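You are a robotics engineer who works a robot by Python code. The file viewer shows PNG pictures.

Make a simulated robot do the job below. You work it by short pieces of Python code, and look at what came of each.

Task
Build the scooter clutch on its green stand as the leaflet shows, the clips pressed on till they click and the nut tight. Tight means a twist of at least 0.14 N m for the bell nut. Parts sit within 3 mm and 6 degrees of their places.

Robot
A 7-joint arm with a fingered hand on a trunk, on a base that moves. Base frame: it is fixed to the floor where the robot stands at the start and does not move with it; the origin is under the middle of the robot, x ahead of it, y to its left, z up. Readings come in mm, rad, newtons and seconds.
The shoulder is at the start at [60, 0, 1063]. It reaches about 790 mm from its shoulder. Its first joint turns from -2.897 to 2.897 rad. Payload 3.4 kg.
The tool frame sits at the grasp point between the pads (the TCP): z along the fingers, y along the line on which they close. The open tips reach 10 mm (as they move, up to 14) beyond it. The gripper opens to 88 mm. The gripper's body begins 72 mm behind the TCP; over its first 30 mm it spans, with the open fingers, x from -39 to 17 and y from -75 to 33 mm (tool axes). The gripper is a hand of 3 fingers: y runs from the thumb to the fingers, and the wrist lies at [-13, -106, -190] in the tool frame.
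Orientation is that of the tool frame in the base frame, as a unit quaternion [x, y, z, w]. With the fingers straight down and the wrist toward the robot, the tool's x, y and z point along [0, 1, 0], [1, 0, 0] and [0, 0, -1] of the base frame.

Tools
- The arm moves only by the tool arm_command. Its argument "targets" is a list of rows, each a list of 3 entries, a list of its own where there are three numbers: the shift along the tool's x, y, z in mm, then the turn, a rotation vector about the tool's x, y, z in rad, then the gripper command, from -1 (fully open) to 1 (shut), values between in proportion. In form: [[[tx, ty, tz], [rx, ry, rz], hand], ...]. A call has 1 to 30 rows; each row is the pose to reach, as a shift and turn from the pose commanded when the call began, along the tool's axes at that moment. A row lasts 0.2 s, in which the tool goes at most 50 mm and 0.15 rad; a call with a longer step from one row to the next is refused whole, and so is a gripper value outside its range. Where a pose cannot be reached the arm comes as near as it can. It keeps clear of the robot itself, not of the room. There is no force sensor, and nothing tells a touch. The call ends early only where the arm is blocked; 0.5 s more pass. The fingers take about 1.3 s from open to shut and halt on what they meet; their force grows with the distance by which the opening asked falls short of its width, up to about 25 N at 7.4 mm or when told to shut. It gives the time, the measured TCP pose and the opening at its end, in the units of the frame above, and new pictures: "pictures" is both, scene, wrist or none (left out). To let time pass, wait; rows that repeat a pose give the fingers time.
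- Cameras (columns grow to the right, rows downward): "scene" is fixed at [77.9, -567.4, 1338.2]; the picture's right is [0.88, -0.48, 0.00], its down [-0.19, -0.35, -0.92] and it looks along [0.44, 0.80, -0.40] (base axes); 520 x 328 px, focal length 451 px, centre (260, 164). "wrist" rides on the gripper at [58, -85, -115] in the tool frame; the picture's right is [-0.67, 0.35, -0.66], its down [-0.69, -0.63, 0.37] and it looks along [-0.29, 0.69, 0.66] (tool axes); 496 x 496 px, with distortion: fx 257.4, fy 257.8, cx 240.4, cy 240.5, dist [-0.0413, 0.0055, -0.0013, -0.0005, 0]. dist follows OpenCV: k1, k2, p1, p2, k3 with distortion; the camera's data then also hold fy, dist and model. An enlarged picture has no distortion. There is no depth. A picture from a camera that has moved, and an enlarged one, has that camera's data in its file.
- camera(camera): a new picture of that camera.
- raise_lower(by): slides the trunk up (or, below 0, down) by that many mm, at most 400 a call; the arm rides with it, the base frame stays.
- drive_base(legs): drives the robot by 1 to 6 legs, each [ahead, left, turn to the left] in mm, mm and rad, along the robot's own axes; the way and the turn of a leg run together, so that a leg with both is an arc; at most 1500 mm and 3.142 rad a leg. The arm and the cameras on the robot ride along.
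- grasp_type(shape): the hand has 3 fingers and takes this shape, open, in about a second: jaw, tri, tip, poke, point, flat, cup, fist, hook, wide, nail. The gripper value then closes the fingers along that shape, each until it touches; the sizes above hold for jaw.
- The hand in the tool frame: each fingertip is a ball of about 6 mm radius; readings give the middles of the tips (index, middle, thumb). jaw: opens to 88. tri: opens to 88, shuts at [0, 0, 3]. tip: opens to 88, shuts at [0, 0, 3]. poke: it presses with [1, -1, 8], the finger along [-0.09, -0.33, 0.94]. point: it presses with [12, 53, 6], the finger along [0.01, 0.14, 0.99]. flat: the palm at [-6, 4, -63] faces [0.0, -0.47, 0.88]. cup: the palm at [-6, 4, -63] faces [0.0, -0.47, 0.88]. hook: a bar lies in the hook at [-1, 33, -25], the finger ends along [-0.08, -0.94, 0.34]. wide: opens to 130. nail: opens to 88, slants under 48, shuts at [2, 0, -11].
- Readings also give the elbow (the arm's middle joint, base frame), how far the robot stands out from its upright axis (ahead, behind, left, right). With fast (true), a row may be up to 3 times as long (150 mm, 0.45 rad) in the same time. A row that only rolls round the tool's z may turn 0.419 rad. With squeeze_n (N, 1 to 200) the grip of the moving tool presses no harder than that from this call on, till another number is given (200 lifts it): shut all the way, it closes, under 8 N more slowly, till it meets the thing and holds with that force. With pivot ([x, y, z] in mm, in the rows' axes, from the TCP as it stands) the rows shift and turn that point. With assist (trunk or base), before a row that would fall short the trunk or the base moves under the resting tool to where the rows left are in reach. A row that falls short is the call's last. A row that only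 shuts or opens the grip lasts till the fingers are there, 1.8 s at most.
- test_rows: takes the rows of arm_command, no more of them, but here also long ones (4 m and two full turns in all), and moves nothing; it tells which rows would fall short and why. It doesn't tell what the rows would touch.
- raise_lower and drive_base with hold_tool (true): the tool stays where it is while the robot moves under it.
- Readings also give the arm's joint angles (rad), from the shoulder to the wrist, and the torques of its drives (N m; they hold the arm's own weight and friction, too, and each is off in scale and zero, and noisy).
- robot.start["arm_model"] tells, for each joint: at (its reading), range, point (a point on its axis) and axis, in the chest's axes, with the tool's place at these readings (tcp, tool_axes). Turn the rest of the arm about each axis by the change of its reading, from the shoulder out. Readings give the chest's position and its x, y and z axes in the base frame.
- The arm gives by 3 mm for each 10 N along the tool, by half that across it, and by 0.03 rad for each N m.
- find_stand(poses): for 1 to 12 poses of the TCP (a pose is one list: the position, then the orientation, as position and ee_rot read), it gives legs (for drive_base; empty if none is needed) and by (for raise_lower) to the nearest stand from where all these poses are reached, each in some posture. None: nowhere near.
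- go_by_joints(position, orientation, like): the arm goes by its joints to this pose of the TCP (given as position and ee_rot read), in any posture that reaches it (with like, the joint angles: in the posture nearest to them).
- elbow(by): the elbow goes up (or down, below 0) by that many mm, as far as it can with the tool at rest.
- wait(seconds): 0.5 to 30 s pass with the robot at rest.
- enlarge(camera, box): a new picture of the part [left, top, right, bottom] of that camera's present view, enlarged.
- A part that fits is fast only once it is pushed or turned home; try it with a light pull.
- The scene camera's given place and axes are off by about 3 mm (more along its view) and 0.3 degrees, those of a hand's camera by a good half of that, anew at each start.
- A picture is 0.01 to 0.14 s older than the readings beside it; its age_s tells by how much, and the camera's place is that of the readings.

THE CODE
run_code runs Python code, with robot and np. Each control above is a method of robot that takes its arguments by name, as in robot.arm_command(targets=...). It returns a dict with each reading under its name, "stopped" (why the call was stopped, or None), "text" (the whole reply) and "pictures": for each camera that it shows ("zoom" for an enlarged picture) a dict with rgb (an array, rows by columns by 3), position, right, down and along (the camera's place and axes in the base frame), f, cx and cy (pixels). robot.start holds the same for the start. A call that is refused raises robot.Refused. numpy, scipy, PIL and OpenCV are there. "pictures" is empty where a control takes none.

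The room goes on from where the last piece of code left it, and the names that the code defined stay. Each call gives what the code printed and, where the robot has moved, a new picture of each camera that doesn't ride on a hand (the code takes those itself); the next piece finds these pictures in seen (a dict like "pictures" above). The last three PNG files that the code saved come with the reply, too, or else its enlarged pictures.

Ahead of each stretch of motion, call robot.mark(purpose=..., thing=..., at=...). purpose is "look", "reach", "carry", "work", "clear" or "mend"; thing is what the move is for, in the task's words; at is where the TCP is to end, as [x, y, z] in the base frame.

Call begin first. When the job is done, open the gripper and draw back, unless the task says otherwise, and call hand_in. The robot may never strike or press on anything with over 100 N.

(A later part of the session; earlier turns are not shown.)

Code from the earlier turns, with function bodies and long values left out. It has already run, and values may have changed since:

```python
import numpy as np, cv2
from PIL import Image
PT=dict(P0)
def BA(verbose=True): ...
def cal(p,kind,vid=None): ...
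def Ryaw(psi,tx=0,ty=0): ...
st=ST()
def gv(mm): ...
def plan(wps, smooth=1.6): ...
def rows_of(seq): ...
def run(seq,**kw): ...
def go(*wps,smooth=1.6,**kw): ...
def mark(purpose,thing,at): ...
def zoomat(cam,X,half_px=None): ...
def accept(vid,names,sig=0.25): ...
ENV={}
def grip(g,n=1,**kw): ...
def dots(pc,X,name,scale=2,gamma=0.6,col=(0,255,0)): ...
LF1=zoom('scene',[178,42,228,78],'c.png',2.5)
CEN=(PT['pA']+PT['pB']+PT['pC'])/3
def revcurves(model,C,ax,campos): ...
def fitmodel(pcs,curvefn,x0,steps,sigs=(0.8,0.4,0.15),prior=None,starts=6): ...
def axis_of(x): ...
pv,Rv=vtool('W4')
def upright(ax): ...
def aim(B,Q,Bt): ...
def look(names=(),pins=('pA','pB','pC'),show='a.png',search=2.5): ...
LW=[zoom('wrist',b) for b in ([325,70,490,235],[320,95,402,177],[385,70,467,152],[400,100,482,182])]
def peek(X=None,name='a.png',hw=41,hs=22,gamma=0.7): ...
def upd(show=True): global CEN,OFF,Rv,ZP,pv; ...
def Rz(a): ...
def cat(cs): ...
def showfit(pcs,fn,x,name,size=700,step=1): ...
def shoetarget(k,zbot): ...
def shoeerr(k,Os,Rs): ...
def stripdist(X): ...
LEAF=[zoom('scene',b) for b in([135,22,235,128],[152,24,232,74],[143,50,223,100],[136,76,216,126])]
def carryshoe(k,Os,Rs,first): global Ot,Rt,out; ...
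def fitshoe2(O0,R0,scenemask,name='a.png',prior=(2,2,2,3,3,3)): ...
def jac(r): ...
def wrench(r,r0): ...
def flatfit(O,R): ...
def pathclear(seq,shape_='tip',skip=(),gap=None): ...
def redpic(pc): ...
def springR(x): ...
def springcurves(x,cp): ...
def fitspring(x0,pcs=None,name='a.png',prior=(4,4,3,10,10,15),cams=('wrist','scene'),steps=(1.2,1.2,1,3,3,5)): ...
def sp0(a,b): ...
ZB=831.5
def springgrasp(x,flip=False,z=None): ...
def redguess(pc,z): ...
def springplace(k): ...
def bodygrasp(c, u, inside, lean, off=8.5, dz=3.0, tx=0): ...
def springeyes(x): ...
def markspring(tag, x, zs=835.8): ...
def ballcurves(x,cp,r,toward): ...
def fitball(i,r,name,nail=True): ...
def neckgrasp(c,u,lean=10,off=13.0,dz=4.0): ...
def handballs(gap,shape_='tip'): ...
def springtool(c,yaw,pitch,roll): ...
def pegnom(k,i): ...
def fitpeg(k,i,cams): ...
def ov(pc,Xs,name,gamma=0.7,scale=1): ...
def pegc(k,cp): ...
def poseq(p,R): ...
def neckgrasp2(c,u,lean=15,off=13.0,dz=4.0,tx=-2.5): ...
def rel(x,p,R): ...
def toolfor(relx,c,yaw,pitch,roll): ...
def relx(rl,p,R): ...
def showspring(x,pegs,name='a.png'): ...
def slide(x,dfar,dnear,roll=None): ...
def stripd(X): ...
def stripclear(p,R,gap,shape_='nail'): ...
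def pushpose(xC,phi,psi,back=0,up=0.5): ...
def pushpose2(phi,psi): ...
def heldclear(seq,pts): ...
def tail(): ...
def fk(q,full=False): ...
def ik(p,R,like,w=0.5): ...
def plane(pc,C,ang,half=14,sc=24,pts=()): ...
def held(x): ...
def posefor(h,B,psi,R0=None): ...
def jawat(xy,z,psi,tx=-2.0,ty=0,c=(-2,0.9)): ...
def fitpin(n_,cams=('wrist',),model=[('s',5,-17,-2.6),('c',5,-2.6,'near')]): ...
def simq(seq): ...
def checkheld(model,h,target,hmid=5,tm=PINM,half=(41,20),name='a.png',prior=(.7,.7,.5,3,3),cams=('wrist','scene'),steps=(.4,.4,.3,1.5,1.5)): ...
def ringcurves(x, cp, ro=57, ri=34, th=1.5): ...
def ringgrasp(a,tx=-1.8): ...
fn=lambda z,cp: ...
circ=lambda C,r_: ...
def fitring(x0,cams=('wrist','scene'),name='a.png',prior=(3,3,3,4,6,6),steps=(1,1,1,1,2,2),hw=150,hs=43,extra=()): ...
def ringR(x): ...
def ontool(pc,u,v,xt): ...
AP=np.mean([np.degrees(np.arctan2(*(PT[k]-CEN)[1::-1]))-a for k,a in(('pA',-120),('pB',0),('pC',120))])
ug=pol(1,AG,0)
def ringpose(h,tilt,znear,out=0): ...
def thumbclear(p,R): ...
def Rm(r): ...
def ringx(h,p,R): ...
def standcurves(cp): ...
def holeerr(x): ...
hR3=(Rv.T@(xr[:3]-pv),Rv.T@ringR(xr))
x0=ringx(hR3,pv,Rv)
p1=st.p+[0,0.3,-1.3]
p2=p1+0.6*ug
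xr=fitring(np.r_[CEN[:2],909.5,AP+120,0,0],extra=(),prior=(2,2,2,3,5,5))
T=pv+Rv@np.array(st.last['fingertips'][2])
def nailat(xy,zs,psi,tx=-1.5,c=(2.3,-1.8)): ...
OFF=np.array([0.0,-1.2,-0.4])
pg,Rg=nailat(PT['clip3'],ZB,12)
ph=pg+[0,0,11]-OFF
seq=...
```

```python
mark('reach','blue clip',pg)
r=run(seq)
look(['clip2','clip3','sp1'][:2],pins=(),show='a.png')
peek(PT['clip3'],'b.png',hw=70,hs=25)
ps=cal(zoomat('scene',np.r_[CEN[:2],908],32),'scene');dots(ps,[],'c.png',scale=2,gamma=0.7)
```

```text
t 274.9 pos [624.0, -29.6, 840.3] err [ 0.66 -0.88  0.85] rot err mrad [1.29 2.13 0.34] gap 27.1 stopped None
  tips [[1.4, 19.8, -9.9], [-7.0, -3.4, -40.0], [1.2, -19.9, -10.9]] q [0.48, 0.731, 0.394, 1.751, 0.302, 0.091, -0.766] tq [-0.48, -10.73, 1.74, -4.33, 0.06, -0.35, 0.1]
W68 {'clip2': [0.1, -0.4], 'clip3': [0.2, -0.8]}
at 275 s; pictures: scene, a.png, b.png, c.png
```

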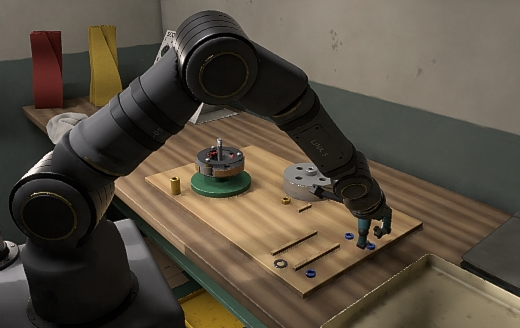

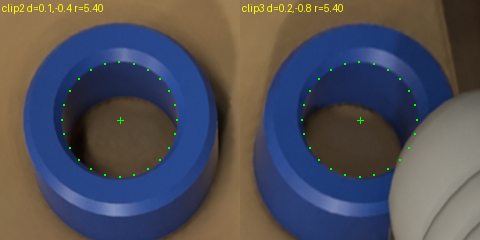

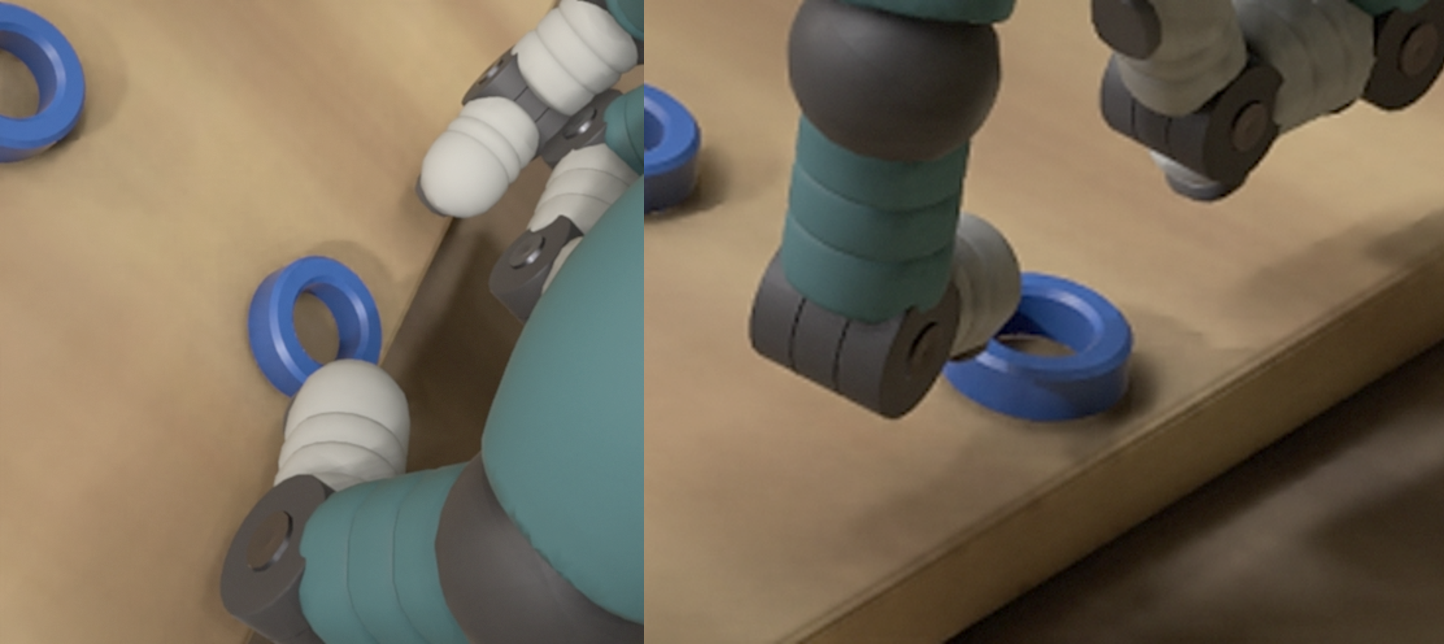

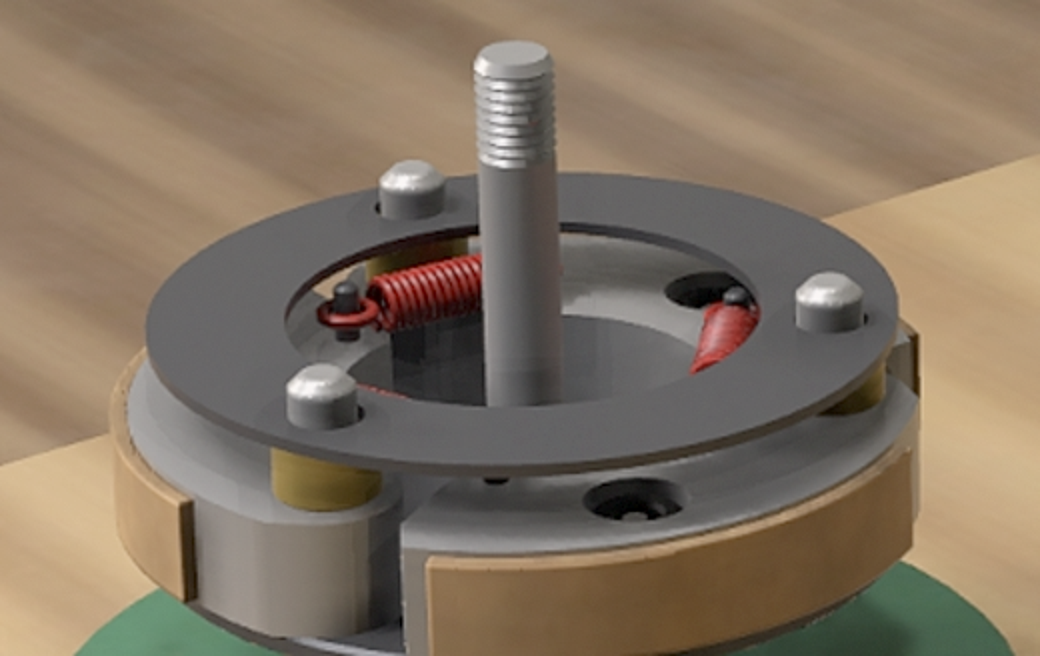

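```python
accept(st.vid,['clip2','clip3'],0.25);BA(False);upd()
def clipm(r_=9,h=6): return [('c',r_,h-0.7,'far'),('c',r_,0.5,'near'),('s',r_,0.5,h-0.7),('c',5.4,h-0.9,'far'),('c',5.4,0.7,'far'),('c',6.2,h,'near')]
pcs=[cal(zoomat('wrist',PT['clip2'],41),'wrist',st.vid),cal(zoomat('scene',PT['clip2'],14),'scene')]
fn=lambda z,cp:revcurves(clipm(z[2],z[3]),np.r_[z[:2],z[4]],[0,0,1],cp)
z,s=fitmodel(pcs,fn,[*PT['clip2'][:2],9,6,ZB],[.5,.5,.3,.3,.3],prior=np.array([2,2,1,1,.5]));print(z,s);showfit(pcs,fn,z,'a.png',size=500)
CLM=clipm(z[2],z[3]);HC=z[3]
pg,Rg=nailat(PT['clip3'],ZB-0.4,12)
r=go(dict(p=pg-OFF+[0,0,4],R=Rg,v=7),dict(p=pg-OFF,v=4),smooth=1.0)
r=grip(1,squeeze_n=7)
peek(PT['clip3'],'b.png',hw=45,hs=16)
```

```text
OFF [ 0.41 -1.32  1.52] rot [-0.24  4.21  1.68] CEN [477.91 359.45 917.85]
[607.03  19.31   8.99   6.   831.25] 0.4107021784627783
t 275.9 pos [623.3, -29.3, 827.8] err [ 0.39 -0.64  1.68] rot err mrad [1.29 2.13 0.34] gap 27.2 stopped None
  tips [[1.4, 19.8, -9.9], [-7.0, -3.4, -40.0], [1.2, -19.9, -10.9]] q [0.49, 0.768, 0.407, 1.749, 0.293, 0.061, -0.775] tq [0.15, -10.34, 1.98, -3.96, -0.03, -0.3, 0.04]
t 276.9 pos [623.1, -29.2, 827.6] err [ 0.19 -0.54  1.48] rot err mrad [1.29 2.13 0.34] gap 14.9 stopped None
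  tips [[1.4, 11.1, -9.5], [-7.0, -3.4, -40.0], [2.8, -15.6, -11.2]] q [0.49, 0.768, 0.407, 1.749, 0.293, 0.063, -0.775] tq [0.36, -10.73, 2.23, -3.52, -0.03, -0.34, 0.0]
at 277 s; pictures: scene, a.png, b.png
```

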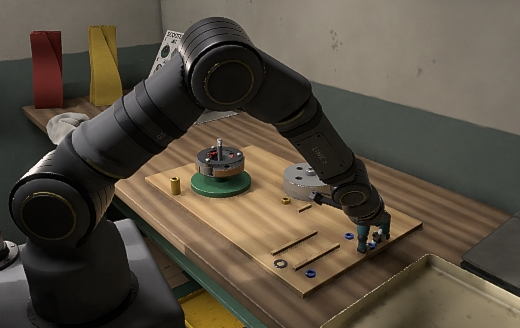

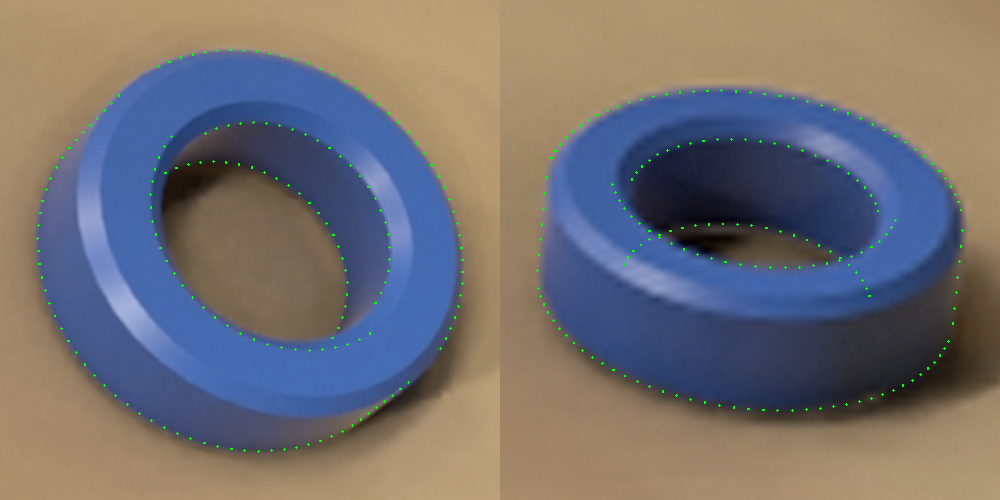

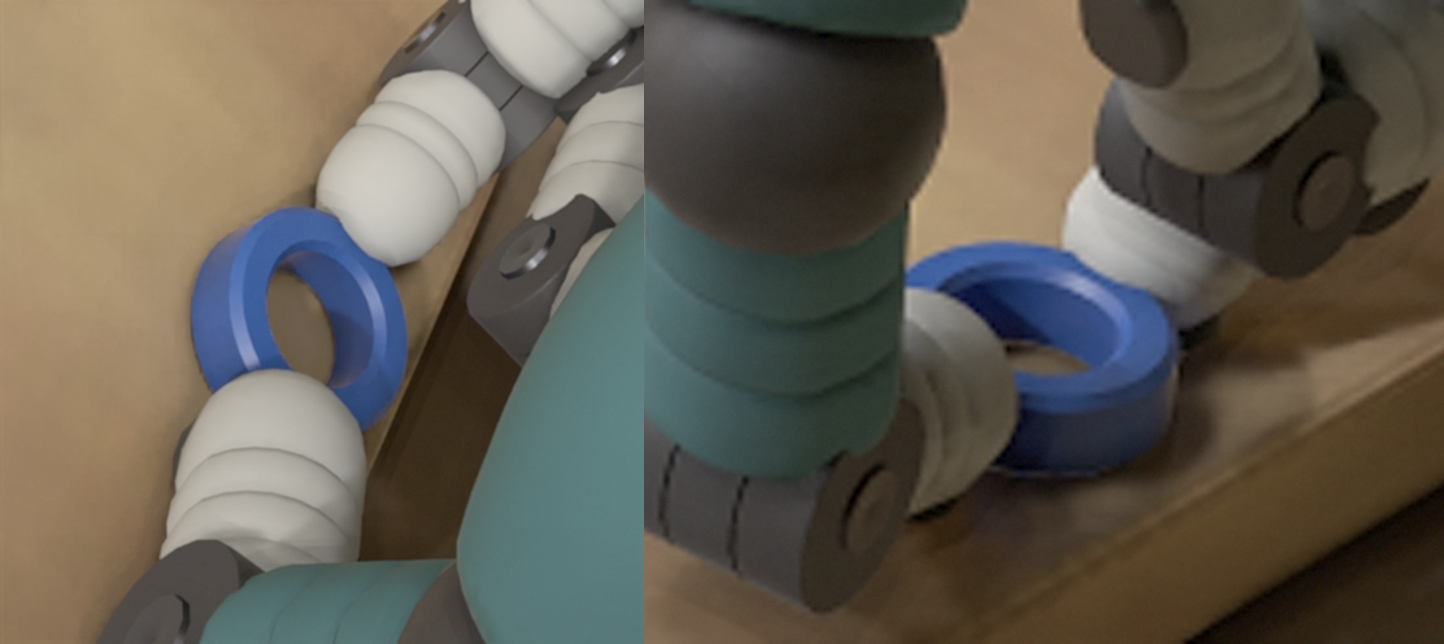

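```python
look(['clip2'],pins=(),show=None);accept(st.vid,['clip2'],0.25);BA(False);upd()
x=checkheld(CLM,(Rv.T@(np.r_[PT['clip3'][:2],ZB]-pv),Rv.T@[0,0,1.]),PT['clip3'],hmid=4,half=(35,14),prior=(1.5,1.5,.7,3,3),steps=(.7,.7,.3,1.5,1.5),name='b.png')
hC=held(x);print(hC)
pH,RH=posefor(hC,PT['pB']+[0,0,4.0],15);OFF=np.array([-0.3,-1.5,-0.1]);pHc=pH-OFF
seq=plan([dict(p=st.p+[0,0,14],v=9),dict(p=st.p+[-8,35,55],v=35),dict(p=pHc+[22,-55,16],R=RH,v=48),dict(p=pHc+[1,-3,6],v=28),dict(p=pHc,v=7)])
print(len(seq),pathclear(seq,'nail',gap=15));print(robot.test_rows(targets=rows_of(seq))['text'])
mark('carry','blue clip',pH)
r=run(seq,squeeze_n=7)
look([],show='a.png')
```

```text
W69 {'clip2': [-0.2, -0.1]}
OFF [ 0.45 -1.    1.52] rot [0.19 3.38 1.24] CEN [477.91 359.45 917.86]
predicted err [ 0.    0.   -4.93] [-0.  0.] fit err [-0.16  0.3  -5.2 ] tilt [ 0.85 -1.05] 0.29
(array([ 2.32, -2.02, -3.63]), array([-0.02,  0.03, -1.  ]))
14 [(8.2, 'index', 'pB', 13), (9.9, 'index', 'pB', 12), (16.1, 'thumb', 'pB', 11)]
every row is in reach
fingertips at the last pose, as now bent (base frame): [[529.0, 338.0, 929.0], [516.0, 326.0, 958.0], [502.0, 331.0, 930.0]]
t 281.0 pos [518.2, 332.2, 919.3] err [-1.4 -2.   0.9] rot err mrad [-4.17 -1.43  3.51] gap 10.7 stopped None
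  tips [[2.5, 10.2, -9.6], [-7.3, -2.2, -48.8], [1.7, -14.7, -11.1]] q [-1.37, 0.672, -0.775, 1.71, 0.25, 0.33, 0.367] tq [0.44, -10.39, -2.5, -4.63, -0.01, -0.43, 0.0]
W70 {'pA': [0.5, -0.7], 'pB': [-2.5, -2.5], 'pC': [0.8, 0.0]}
at 281 s; pictures: scene, b.png, a.png
```

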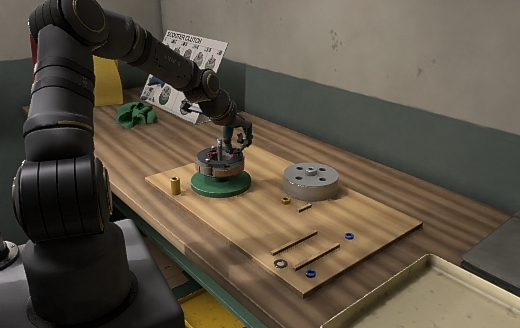

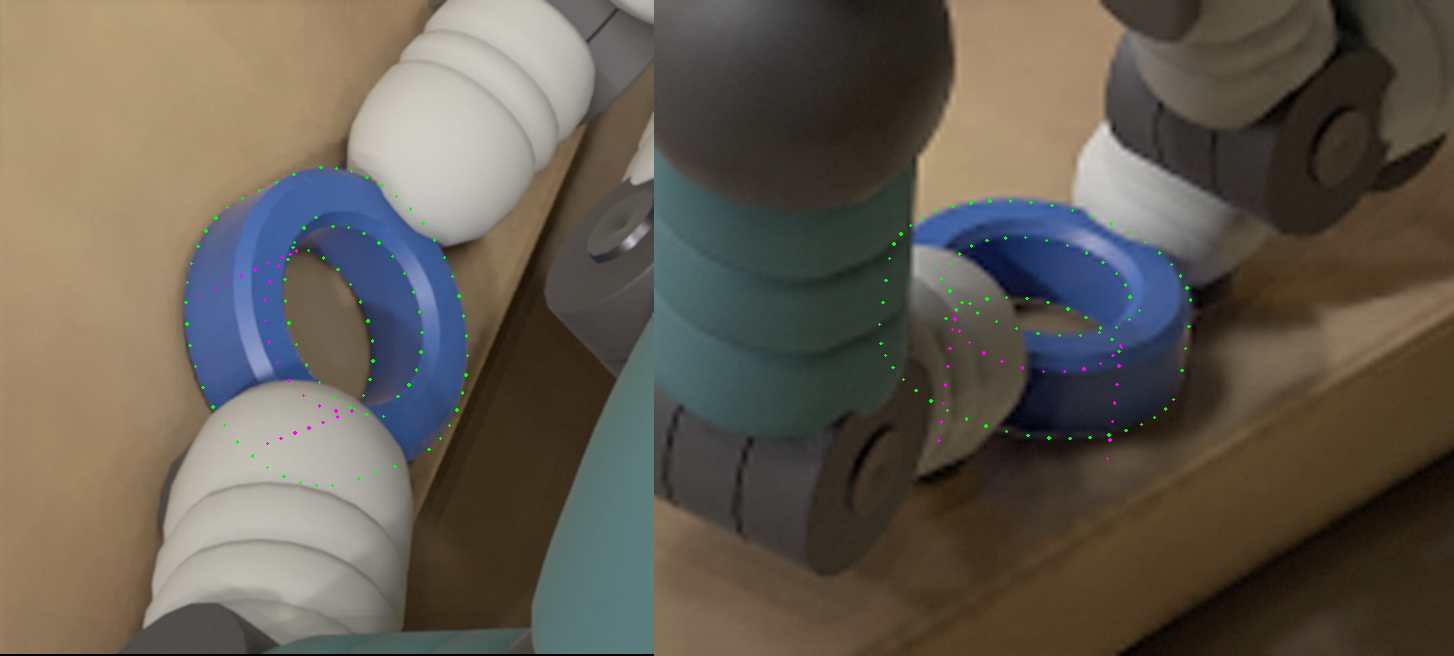

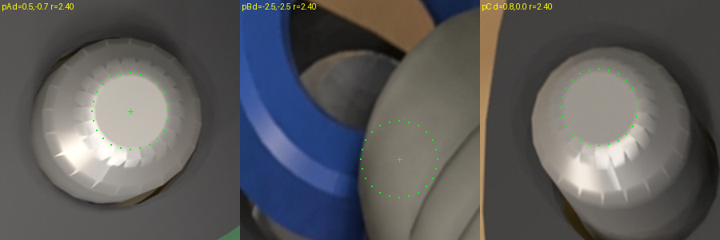

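```python
accept(st.vid,['pA','pC'],0.2);BA(False);upd()
PINM=[('s',5,-6.5,-2.6),('c',5,-2.6,'near'),('c',2.4,0,'all')]
x=checkheld(CLM,hC,PT['pB'],hmid=2,tm=PINM,half=(35,14),prior=(1.5,1.5,1.5,5,5),steps=(.6,.6,.6,2,2))
```

```text
OFF [-0.72 -1.01  0.11] rot [-3.29  0.59  6.06] CEN [477.91 359.44 917.89]
predicted err [-0.42  0.5   4.17] [0.03 0.19] fit err [-0.86  1.77  2.26] tilt [-10.21  -2.75] 0.24
at 281 s; pictures: a.png
```

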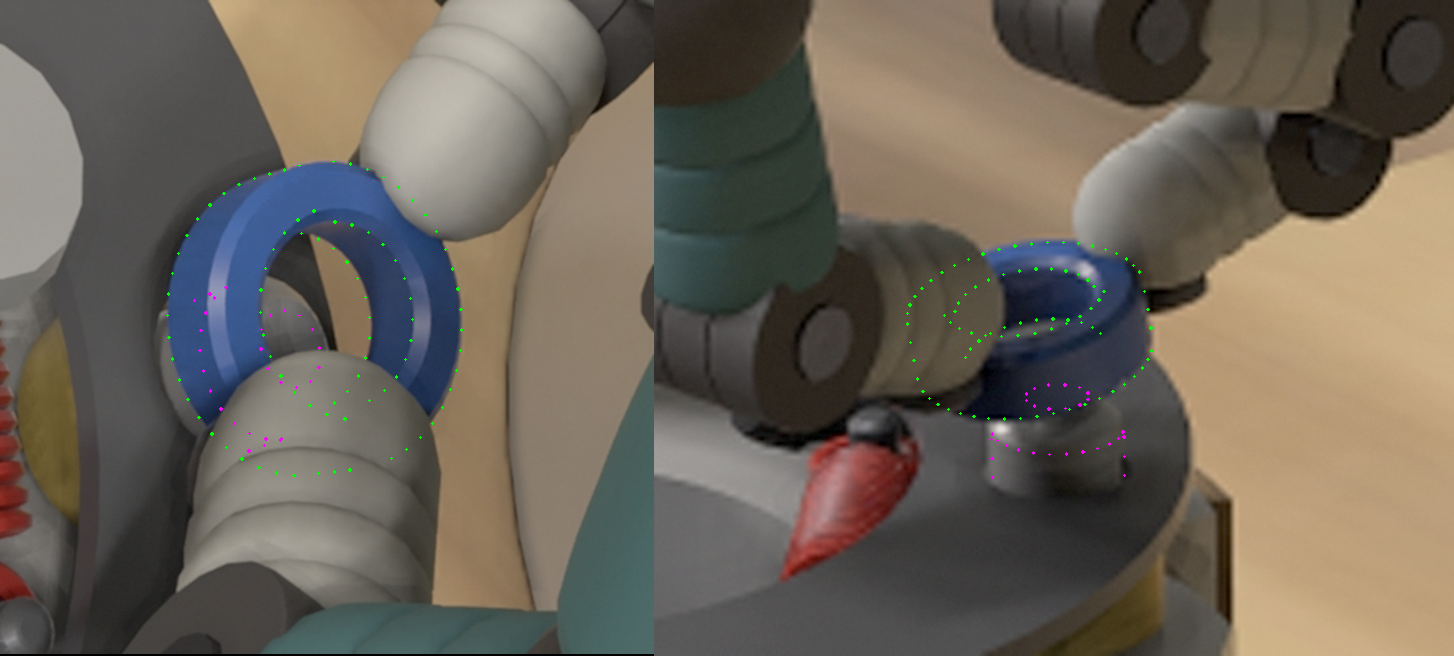

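```python
Q=upright(axis_of(np.r_[0,0,0,x[3]*0.65,x[4]*0.65]))
p1,R1=aim(x[:3]-OFF,Q,PT['pB']+[-0.1,0.1,1.8]-OFF);p2=p1+[0,0,-8.9]
r00=st.last
mark('work','blue clip',p2+OFF)
r=go(dict(p=p1,R=R1,v=2.2,w=0.06),dict(p=p2,v=3),smooth=1.0,squeeze_n=7)
hC=(Rv.T@(x[:3]-pv),Rv.T@axis_of(x))
look([],show=None);accept(st.vid,['pA','pC'],0.2);BA(False);upd()
x=checkheld(CLM,hC,PT['pB'],hmid=2,tm=PINM,half=(35,14),prior=(1.5,1.5,2.5,5,5),steps=(.6,.6,1,2,2));print('height over ring',x[2]-911.2)
```

```text
t 282.4 pos [518.7, 331.7, 910.3] err [-1.46 -0.78  1.51] rot err mrad [-0.41  4.79  3.88] gap 11.2 stopped None
  tips [[3.0, 9.9, -11.1], [-7.3, -2.2, -48.8], [1.7, -14.7, -11.1]] q [-1.236, 0.695, -0.674, 1.599, 0.286, 0.482, 0.295] tq [0.5, -8.84, -2.07, -3.81, -0.04, -0.2, 0.09]
W71 {'pA': [0.5, -1.4], 'pB': [0.7, -0.5], 'pC': [0.4, -1.3]}
OFF [-0.49 -1.19  1.18] rot [-1.16  6.97  5.02] CEN [477.9  359.41 917.97]
predicted err [ 0.16 -0.05 -6.09] [-3.22 -1.02] fit err [ 0.17 -0.03 -5.77] tilt [-3.25  0.04] 0.22
height over ring 0.9674017233144241
at 282 s; pictures: scene, a.png
```

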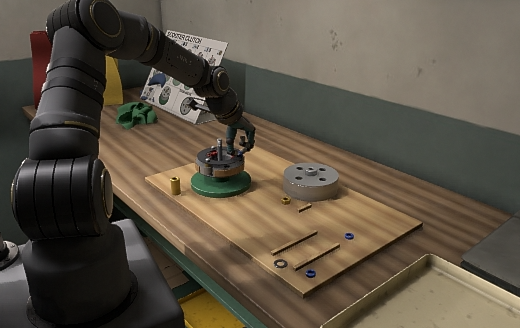

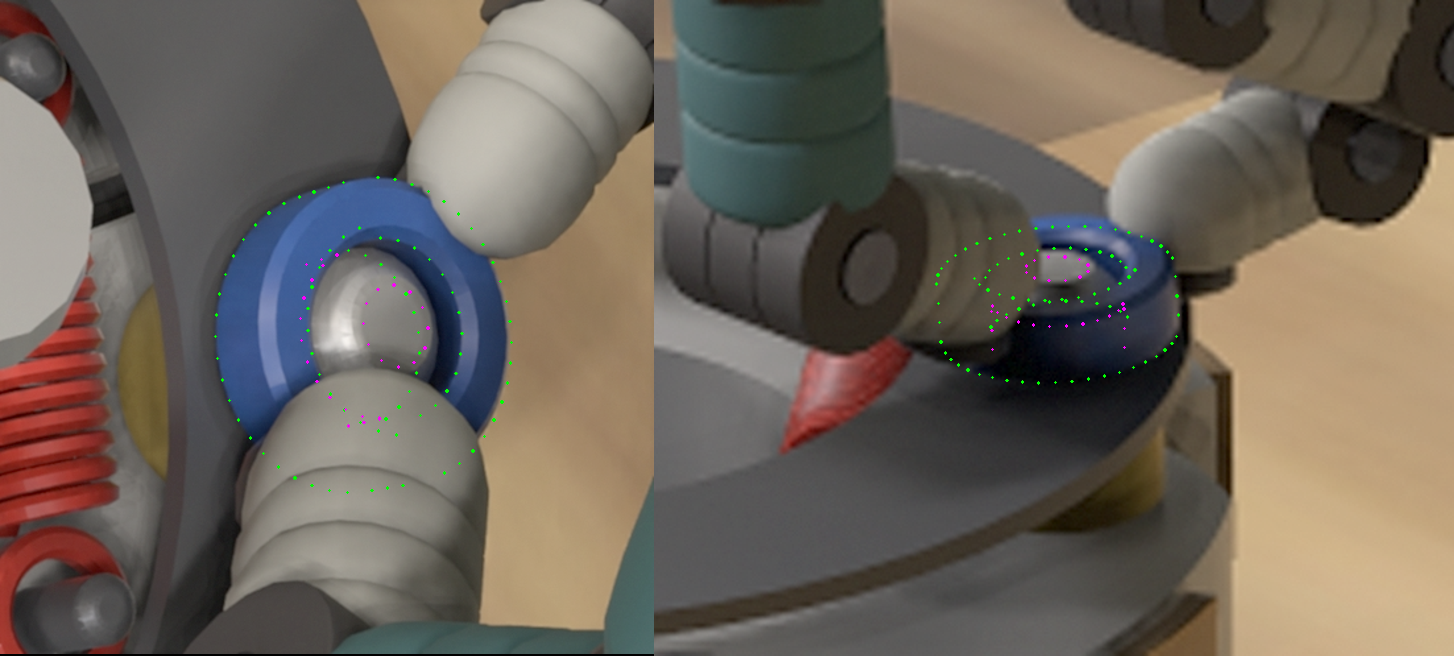

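```python
r=run([(st.p+[0,0,-0.5],st.R,1),(st.p+[0,0,-2],st.R,1),(st.p+[0,0,-4],st.R,1),(st.p+[0,0,-4],st.R,1)],squeeze_n=14)
print(wrench(r,r00))
hC=(Rv.T@(x[:3]-pv),Rv.T@axis_of(x))
look([],show=None);accept(st.vid,['pA','pC'],0.2);BA(False);upd()
x=checkheld(CLM,hC,PT['pB'],hmid=2,tm=PINM,half=(35,14),prior=(1.5,1.5,2.5,5,5),steps=(.6,.6,1,2,2));print('height over ring',x[2]-911.2)
```

```text
t 283.2 pos [518.7, 331.4, 909.1] err [-1.46 -1.08  4.31] rot err mrad [2.88 2.4  6.61] gap 11.8 stopped None
  tips [[3.1, 9.3, -10.6], [-7.3, -2.2, -48.8], [1.1, -13.3, -12.1]] q [-1.234, 0.698, -0.67, 1.599, 0.288, 0.478, 0.295] tq [0.86, -6.52, -1.84, -1.61, -0.22, 0.01, 0.01]
[ 1.2   1.53  8.52  1.6  -0.08  0.17]
W72 {'pA': [-0.0, 0.2], 'pB': [-0.5, 2.0], 'pC': [-0.2, 0.2]}
OFF [-1.1  -0.59  4.57] rot [2.72 4.57 7.01] CEN [477.9  359.41 917.96]
predicted err [-0.46  0.55 -6.36] [-3.39 -0.19] fit err [-0.17  0.17 -6.08] tilt [0.67 0.99] 0.23
height over ring 0.6444138471833867
at 283 s; pictures: scene, a.png
```

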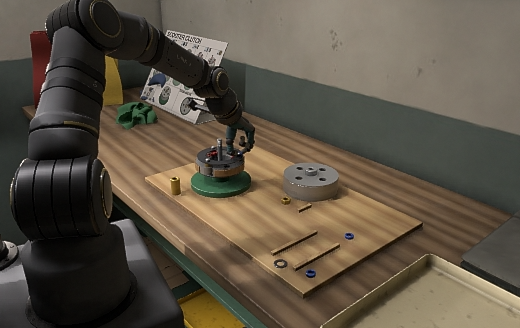

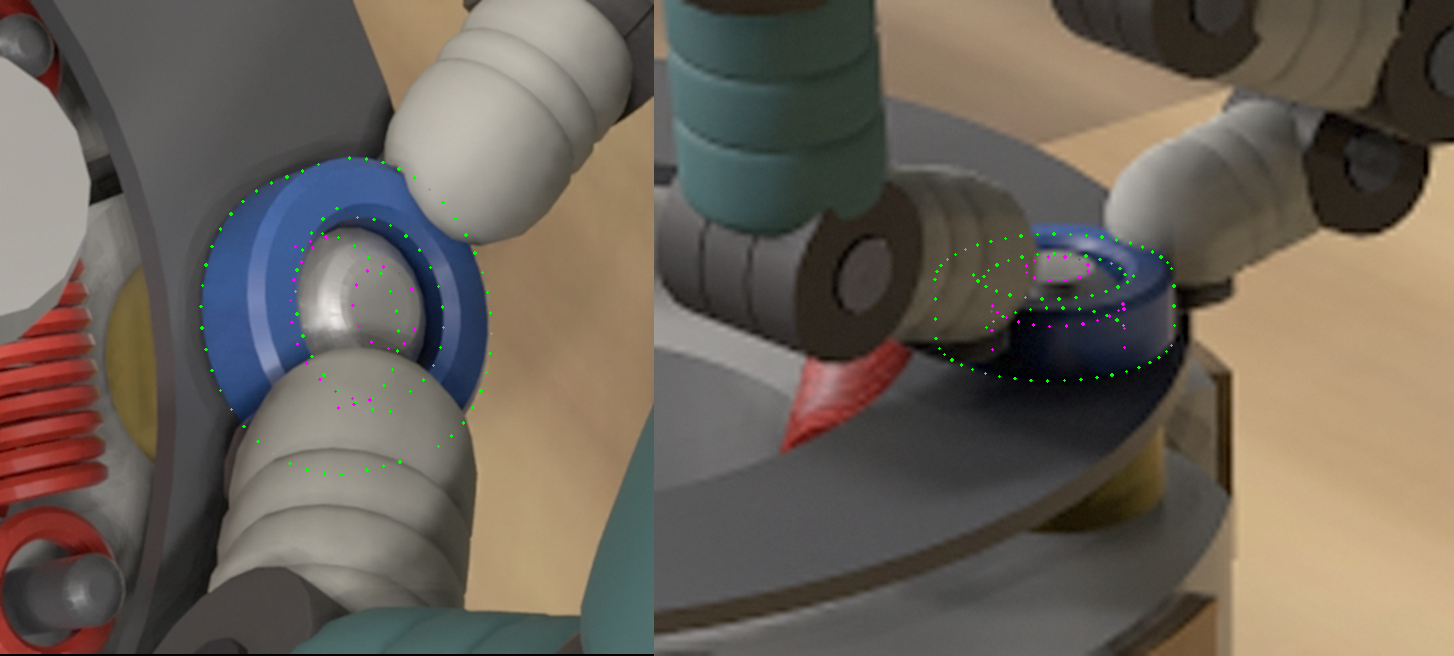

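```python
xp=x.copy()
r=run([(st.p+[0,0,3.5],st.R,1),(st.p+[0,0,6.6],st.R,1),(st.p+[0,0,6.6],st.R,1)],squeeze_n=14)
print(wrench(r,r00))
hC=(Rv.T@(x[:3]-pv),Rv.T@axis_of(x))
look([],show=None);accept(st.vid,['pA','pC'],0.2);BA(False);upd()
x=checkheld(CLM,hC,PT['pB'],hmid=2,tm=PINM,half=(35,14),prior=(1.5,1.5,2.5,5,5),steps=(.6,.6,1,2,2));print('height over ring',x[2]-911.2)
```

```text
t 283.9 pos [518.2, 331.1, 911.0] err [-1.96 -1.38 -0.39] rot err mrad [-3.46  7.26  6.76] gap 10.3 stopped None
  tips [[3.1, 9.3, -10.6], [-7.3, -2.2, -48.8], [1.1, -13.3, -12.1]] q [-1.237, 0.693, -0.674, 1.599, 0.284, 0.485, 0.295] tq [0.94, -11.59, -3.95, -4.53, -0.34, -0.49, 0.05]
[ 3.72  3.7  -3.5   3.84 -3.2   0.09]
W73 {'pA': [0.2, -0.3], 'pB': [0.6, 0.6], 'pC': [0.1, -0.2]}
OFF [-0.99 -0.62 -1.29] rot [-2.89  7.34  6.45] CEN [477.9  359.41 917.98]
predicted err [-0.06  0.16 -5.36] [0.83 1.32] fit err [-0.12  0.12 -6.03] tilt [1.32 1.14] 0.23
height over ring 0.706852738606699
at 284 s; pictures: scene, a.png
```

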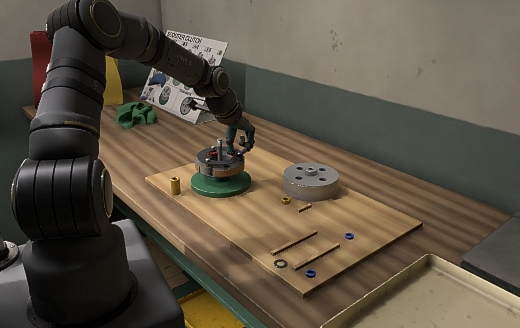

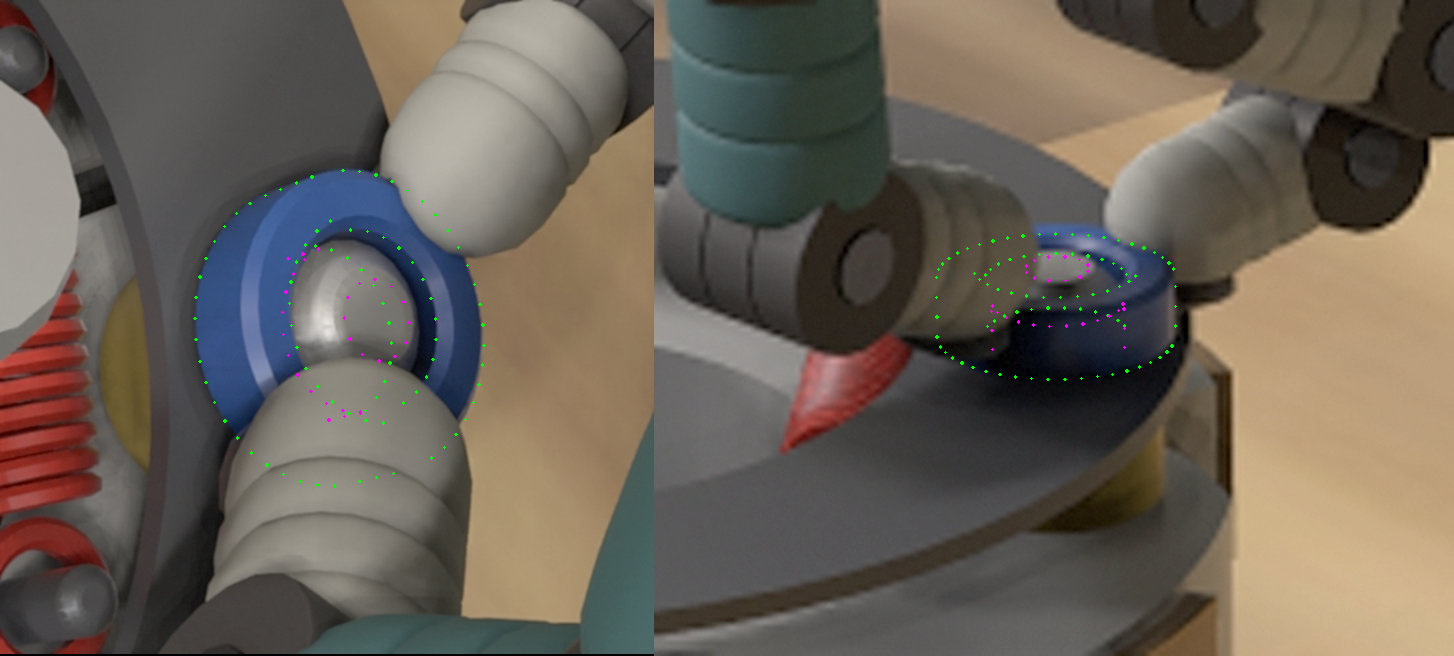

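```python
OFF=np.array([-0.6,-0.9,0.0])
Rp=Ryaw(15,-3);pp=np.r_[PT['pB'][:2],x[2]+6]-Rp@np.array([2.3,-2.0,-3.5])
mark('clear','blue clip',pp+[0,0,4])
r=run([(st.p+[0,0,-1.5],st.R,gv(18)),(st.p+[0,0,-1.2],st.R,gv(24)),(st.p+[0,0,-1.2],st.R,gv(24))],squeeze_n=14)
r=go(dict(p=pp-OFF+[0,0,3.5],R=Rp,v=5),smooth=1.0)
look([],show=None);accept(st.vid,['pA','pB','pC'],0.2);BA(False);upd()
x=checkheld(CLM,(Rv.T@(x[:3]-pv),Rv.T@axis_of(x)),PT['pB'],hmid=2,tm=PINM,half=(35,10),prior=(1.5,1.5,2.5,5,5),steps=(.6,.6,1,2,2));print('height over ring',x[2]-911.2)
ps=cal(zoomat('scene',x[:3],10),'scene');dots(ps,[],'b.png',scale=2,gamma=0.45)
```

```text
t 285.4 pos [518.4, 330.6, 910.6] err [-1.76 -1.88  0.41] rot err mrad [-3.21  4.42  4.  ] gap 24.6 stopped None
  tips [[0.4, 18.7, -10.2], [-7.6, -3.0, -40.1], [1.8, -18.8, -10.3]] q [-1.237, 0.693, -0.674, 1.602, 0.284, 0.482, 0.297] tq [0.09, -10.79, -2.52, -4.53, -0.03, -0.35, 0.06]
t 286.5 pos [519.2, 332.9, 918.6] err [-0.71 -0.75  0.58] rot err mrad [-2.12  6.41  3.57] gap 24.6 stopped None
  tips [[0.4, 18.7, -10.2], [-7.6, -3.0, -40.1], [1.8, -18.8, -10.3]] q [-1.354, 0.653, -0.756, 1.733, 0.253, 0.291, 0.363] tq [-0.37, -9.46, -2.96, -4.42, -0.02, -0.52, 0.09]
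W74 {'pA': [-0.7, 0.9], 'pB': [0.3, 1.6], 'pC': [-0.4, 1.4]}
OFF [-1.26 -0.67  0.4 ] rot [-1.24  6.95  4.8 ] CEN [477.91 359.44 917.9 ]
predicted err [-0.14  0.08 -5.95] [1.32 1.14] fit err [ 0.66 -0.25 -6.6 ] tilt [-1.02 -2.11] 0.27
height over ring 0.06431797086008828
at 286 s; pictures: scene, a.png, b.png
```

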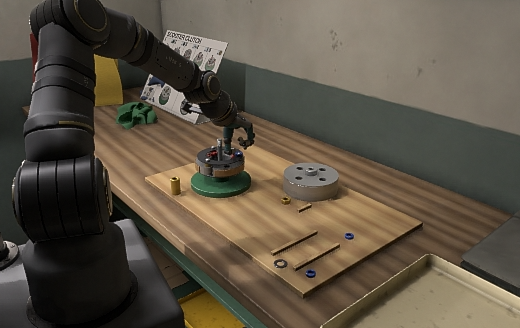

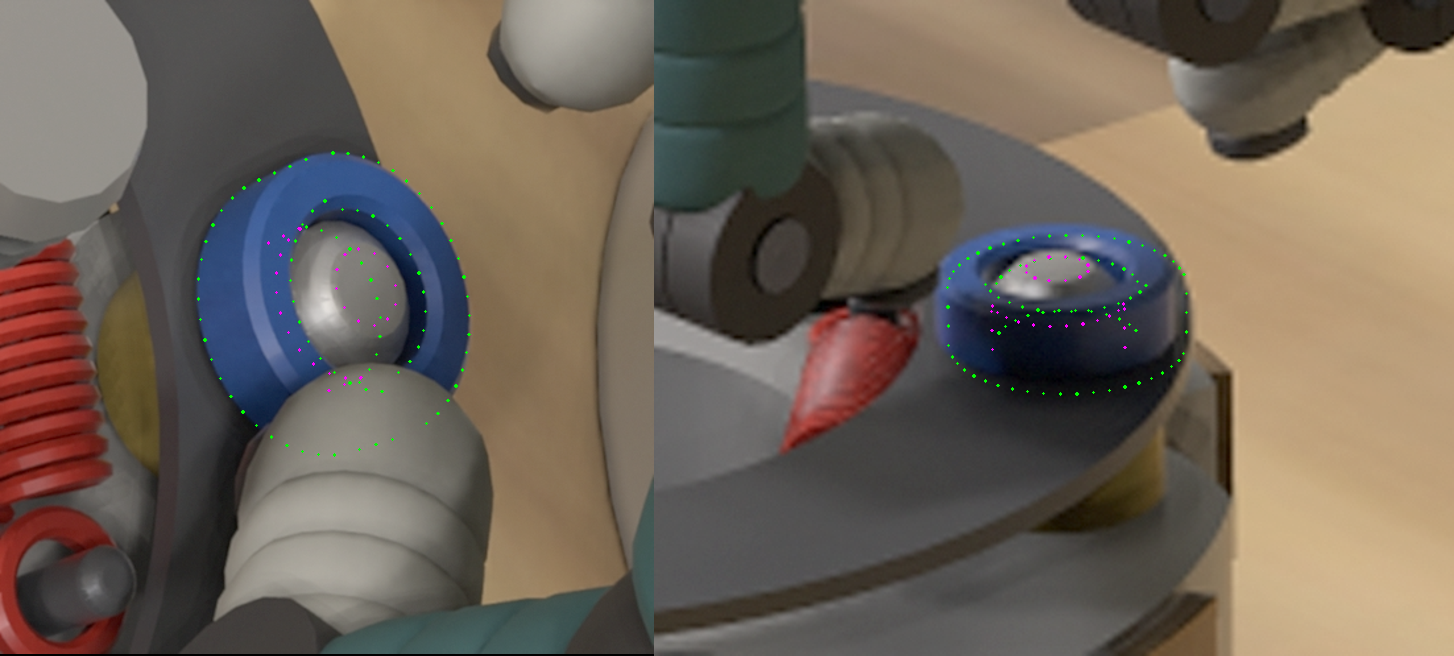

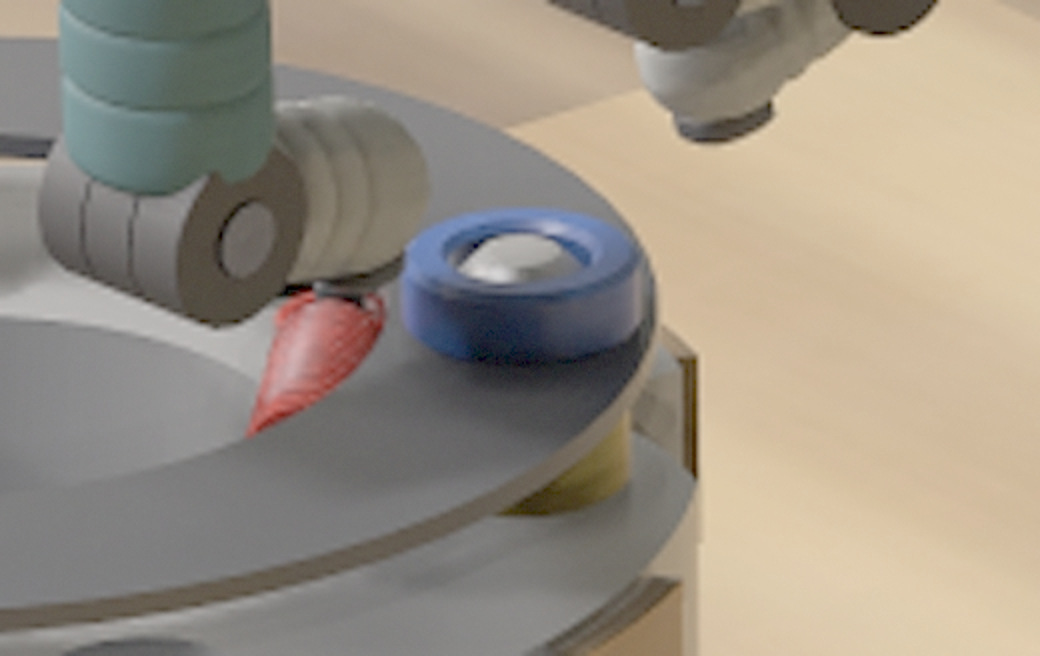

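```python
def sceneh(model,C,hs=10,dz=0):
    pc=cal(zoomat('scene',np.array(C)+[0,0,dz],hs),'scene');rt=np.array(pc['right'])*[1,1,0]
    fn=lambda z,cp:revcurves(model,np.array(C)+z[0]*rt+[0,0,z[1]],[0,0,1],cp)
    z,s=fitmodel([pc],fn,[0,0],[.4,.5],prior=np.array([2,3]),sigs=(.6,.3,.15));return np.round([z[0],C[2]+z[1],s],2),ov(pc,[(fn(z,np.array(pc['position']))[0][::2],(0,255,0))],None,gamma=.5,scale=1.2)
CL2=[('c',9,5.3,'far'),('c',9,0.5,'near'),('s',9,0.5,5.3),('c',6.2,6,'near')]
a,i1=sceneh(CL2,np.r_[PT['pB'][:2],912.3],dz=3);print('clip bottom',a)
a,i2=sceneh([('s',5,-6,-2.6),('c',2.4,0,'far'),('c',5,-2.6,'near')],PT['pA'],dz=-3);print('pin A top',a)
a,i3=sceneh([('c',5.5,0,'near')],np.r_[PT['pA'][:2],911.2],dz=3);print('ring top at A',a)
a,i4=sceneh([('c',56.05,1.45,'far'),('c',56.05,0,'near'),('c',35,1.45,'near')],np.r_[CEN[:2],909.7],hs=32);print('ring underside',a)
im=Image.new('RGB',(1248,788));[im.paste(i,(624*(k%2),394*(k//2))) for k,i in enumerate((i1,i2,i3,i4))];im.save('a.png')
print([type(l) for l in LEAF],[type(l) for l in LW],LF1.keys())
```

```text
clip bottom [ -0.07 912.23   0.26]
pin A top [ -0.23 918.4    0.33]
ring top at A [  0.46 911.32   0.37]
ring underside [  0.01 909.79   0.32]
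[<class 'dict'>, <class 'dict'>, <class 'dict'>, <class 'dict'>] [<class 'dict'>, <class 'dict'>, <class 'dict'>, <class 'dict'>] dict_keys(['position', 'right', 'down', 'along', 'f', 'cx', 'cy', 'age_s', 'rgb'])
at 286 s; pictures: a.png
```

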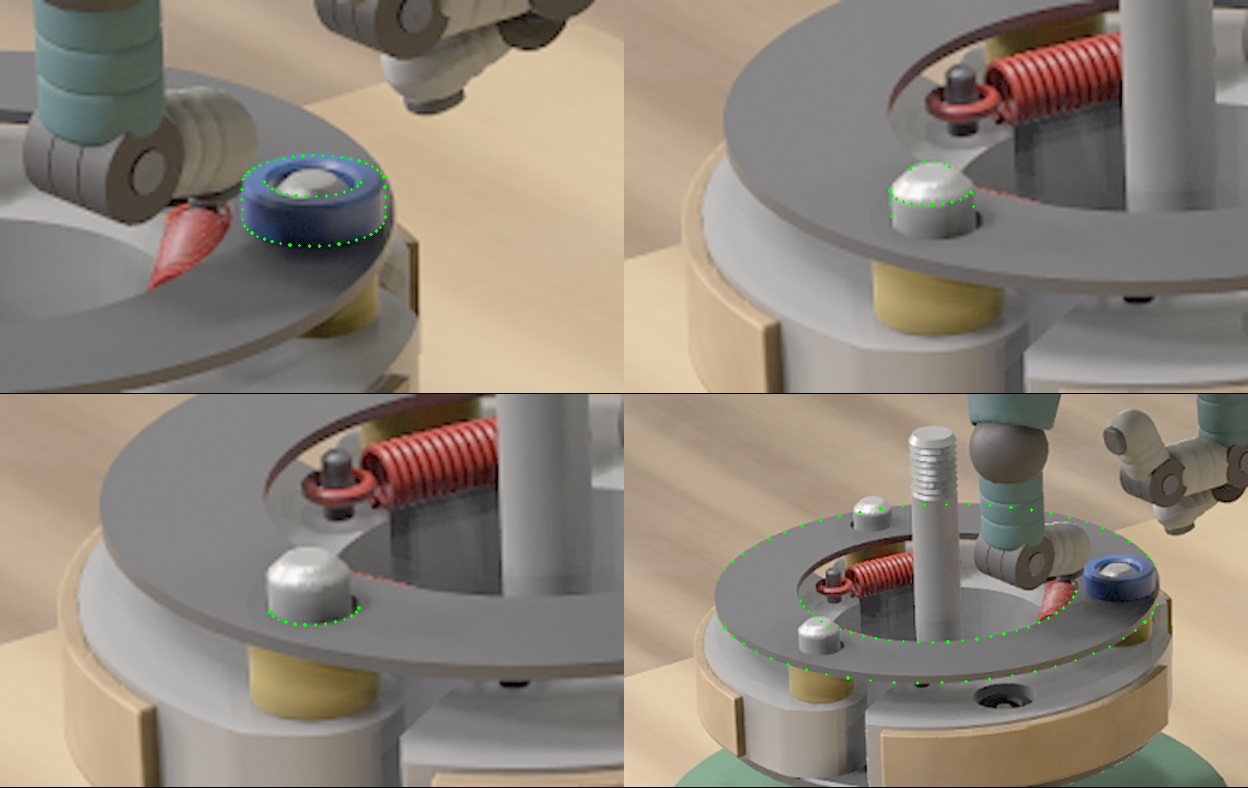

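```python
mark('work','blue clip',pp)
pp=np.r_[PT['pB'][:2],917.9]-Rp@np.array([2.3,-1.0,-3.5])
r=go(dict(p=pp-OFF+[0,0,2.5],g=gv(5),n=2.5),smooth=1.0,squeeze_n=14)
look([],show=None);accept(st.vid,['pA','pC'],0.2);BA(False);upd()
T=np.array(st.last['fingertips'])[::2];print([pv+Rv@t-PT['pB'] for t in T])
peek(PT['pB'],'a.png',hw=40,hs=14)
```

```text
t 288.8 pos [520.2, 331.3, 917.3] err [ 0.58 -1.91  0.74] rot err mrad [-2.12  6.41  3.57] gap 4.6 stopped None
  tips [[3.0, 7.6, -11.1], [-7.6, -3.0, -40.1], [2.1, -7.8, -11.4]] q [-1.353, 0.653, -0.752, 1.737, 0.253, 0.288, 0.361] tq [0.08, -9.63, -2.64, -4.36, -0.02, -0.42, 0.07]
W75 {'pA': [0.1, -0.3], 'pB': [2.5, -0.9], 'pC': [0.4, 0.3]}
OFF [-0.6  -1.05  0.54] rot [-0.    7.94  6.26] CEN [477.9  359.44 917.91]
[array([ 8.45,  2.45, 10.67]), array([-6.16, -2.49, 10.28])]
at 289 s; pictures: scene, a.png
```

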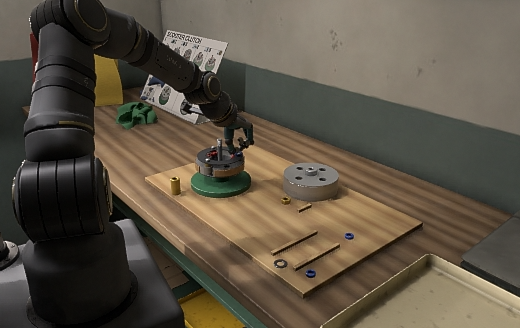

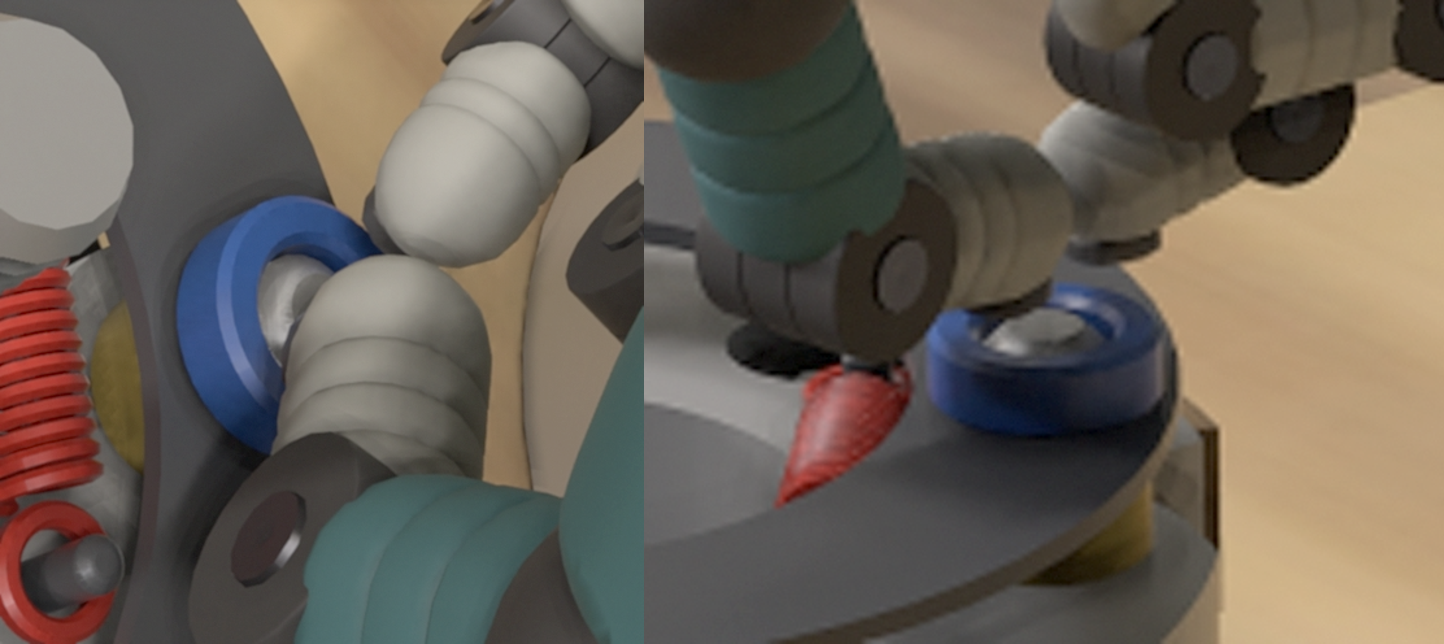

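```python
r00=st.last;p1=st.p+[-1.1,0,-2.0]
r=run([(p1,st.R,st.g),(p1+[0,0,-2.5],st.R,st.g),(p1+[0,0,-5.5],st.R,st.g),(p1+[0,0,-8],st.R,st.g),(p1+[0,0,-8],st.R,st.g)],squeeze_n=25)
print(wrench(r,r00))
peek(PT['pB'],'a.png',hw=40,hs=14)
a,i1=sceneh([('c',9,0.5,'near'),('s',9,0.5,5.3)],np.r_[PT['pB'][:2],911.8],dz=3);print('clip bottom',a);i1.save('b.png')
```

```text
t 290.4 pos [517.4, 333.3, 912.4] err [-1.12  0.09  5.84] rot err mrad [4.22 1.54 3.7 ] gap 6.4 stopped None
  tips [[4.2, 6.2, -13.4], [-7.4, -2.4, -42.1], [1.7, -6.5, -13.7]] q [-1.346, 0.663, -0.744, 1.745, 0.258, 0.265, 0.363] tq [0.44, -5.58, -0.43, -1.54, 0.04, 0.66, -0.05]
[-3.47 -1.41 10.35 -1.51  3.35 -0.24]
clip bottom [  0.66 912.74   0.18]
at 290 s; pictures: scene, a.png, b.png
```

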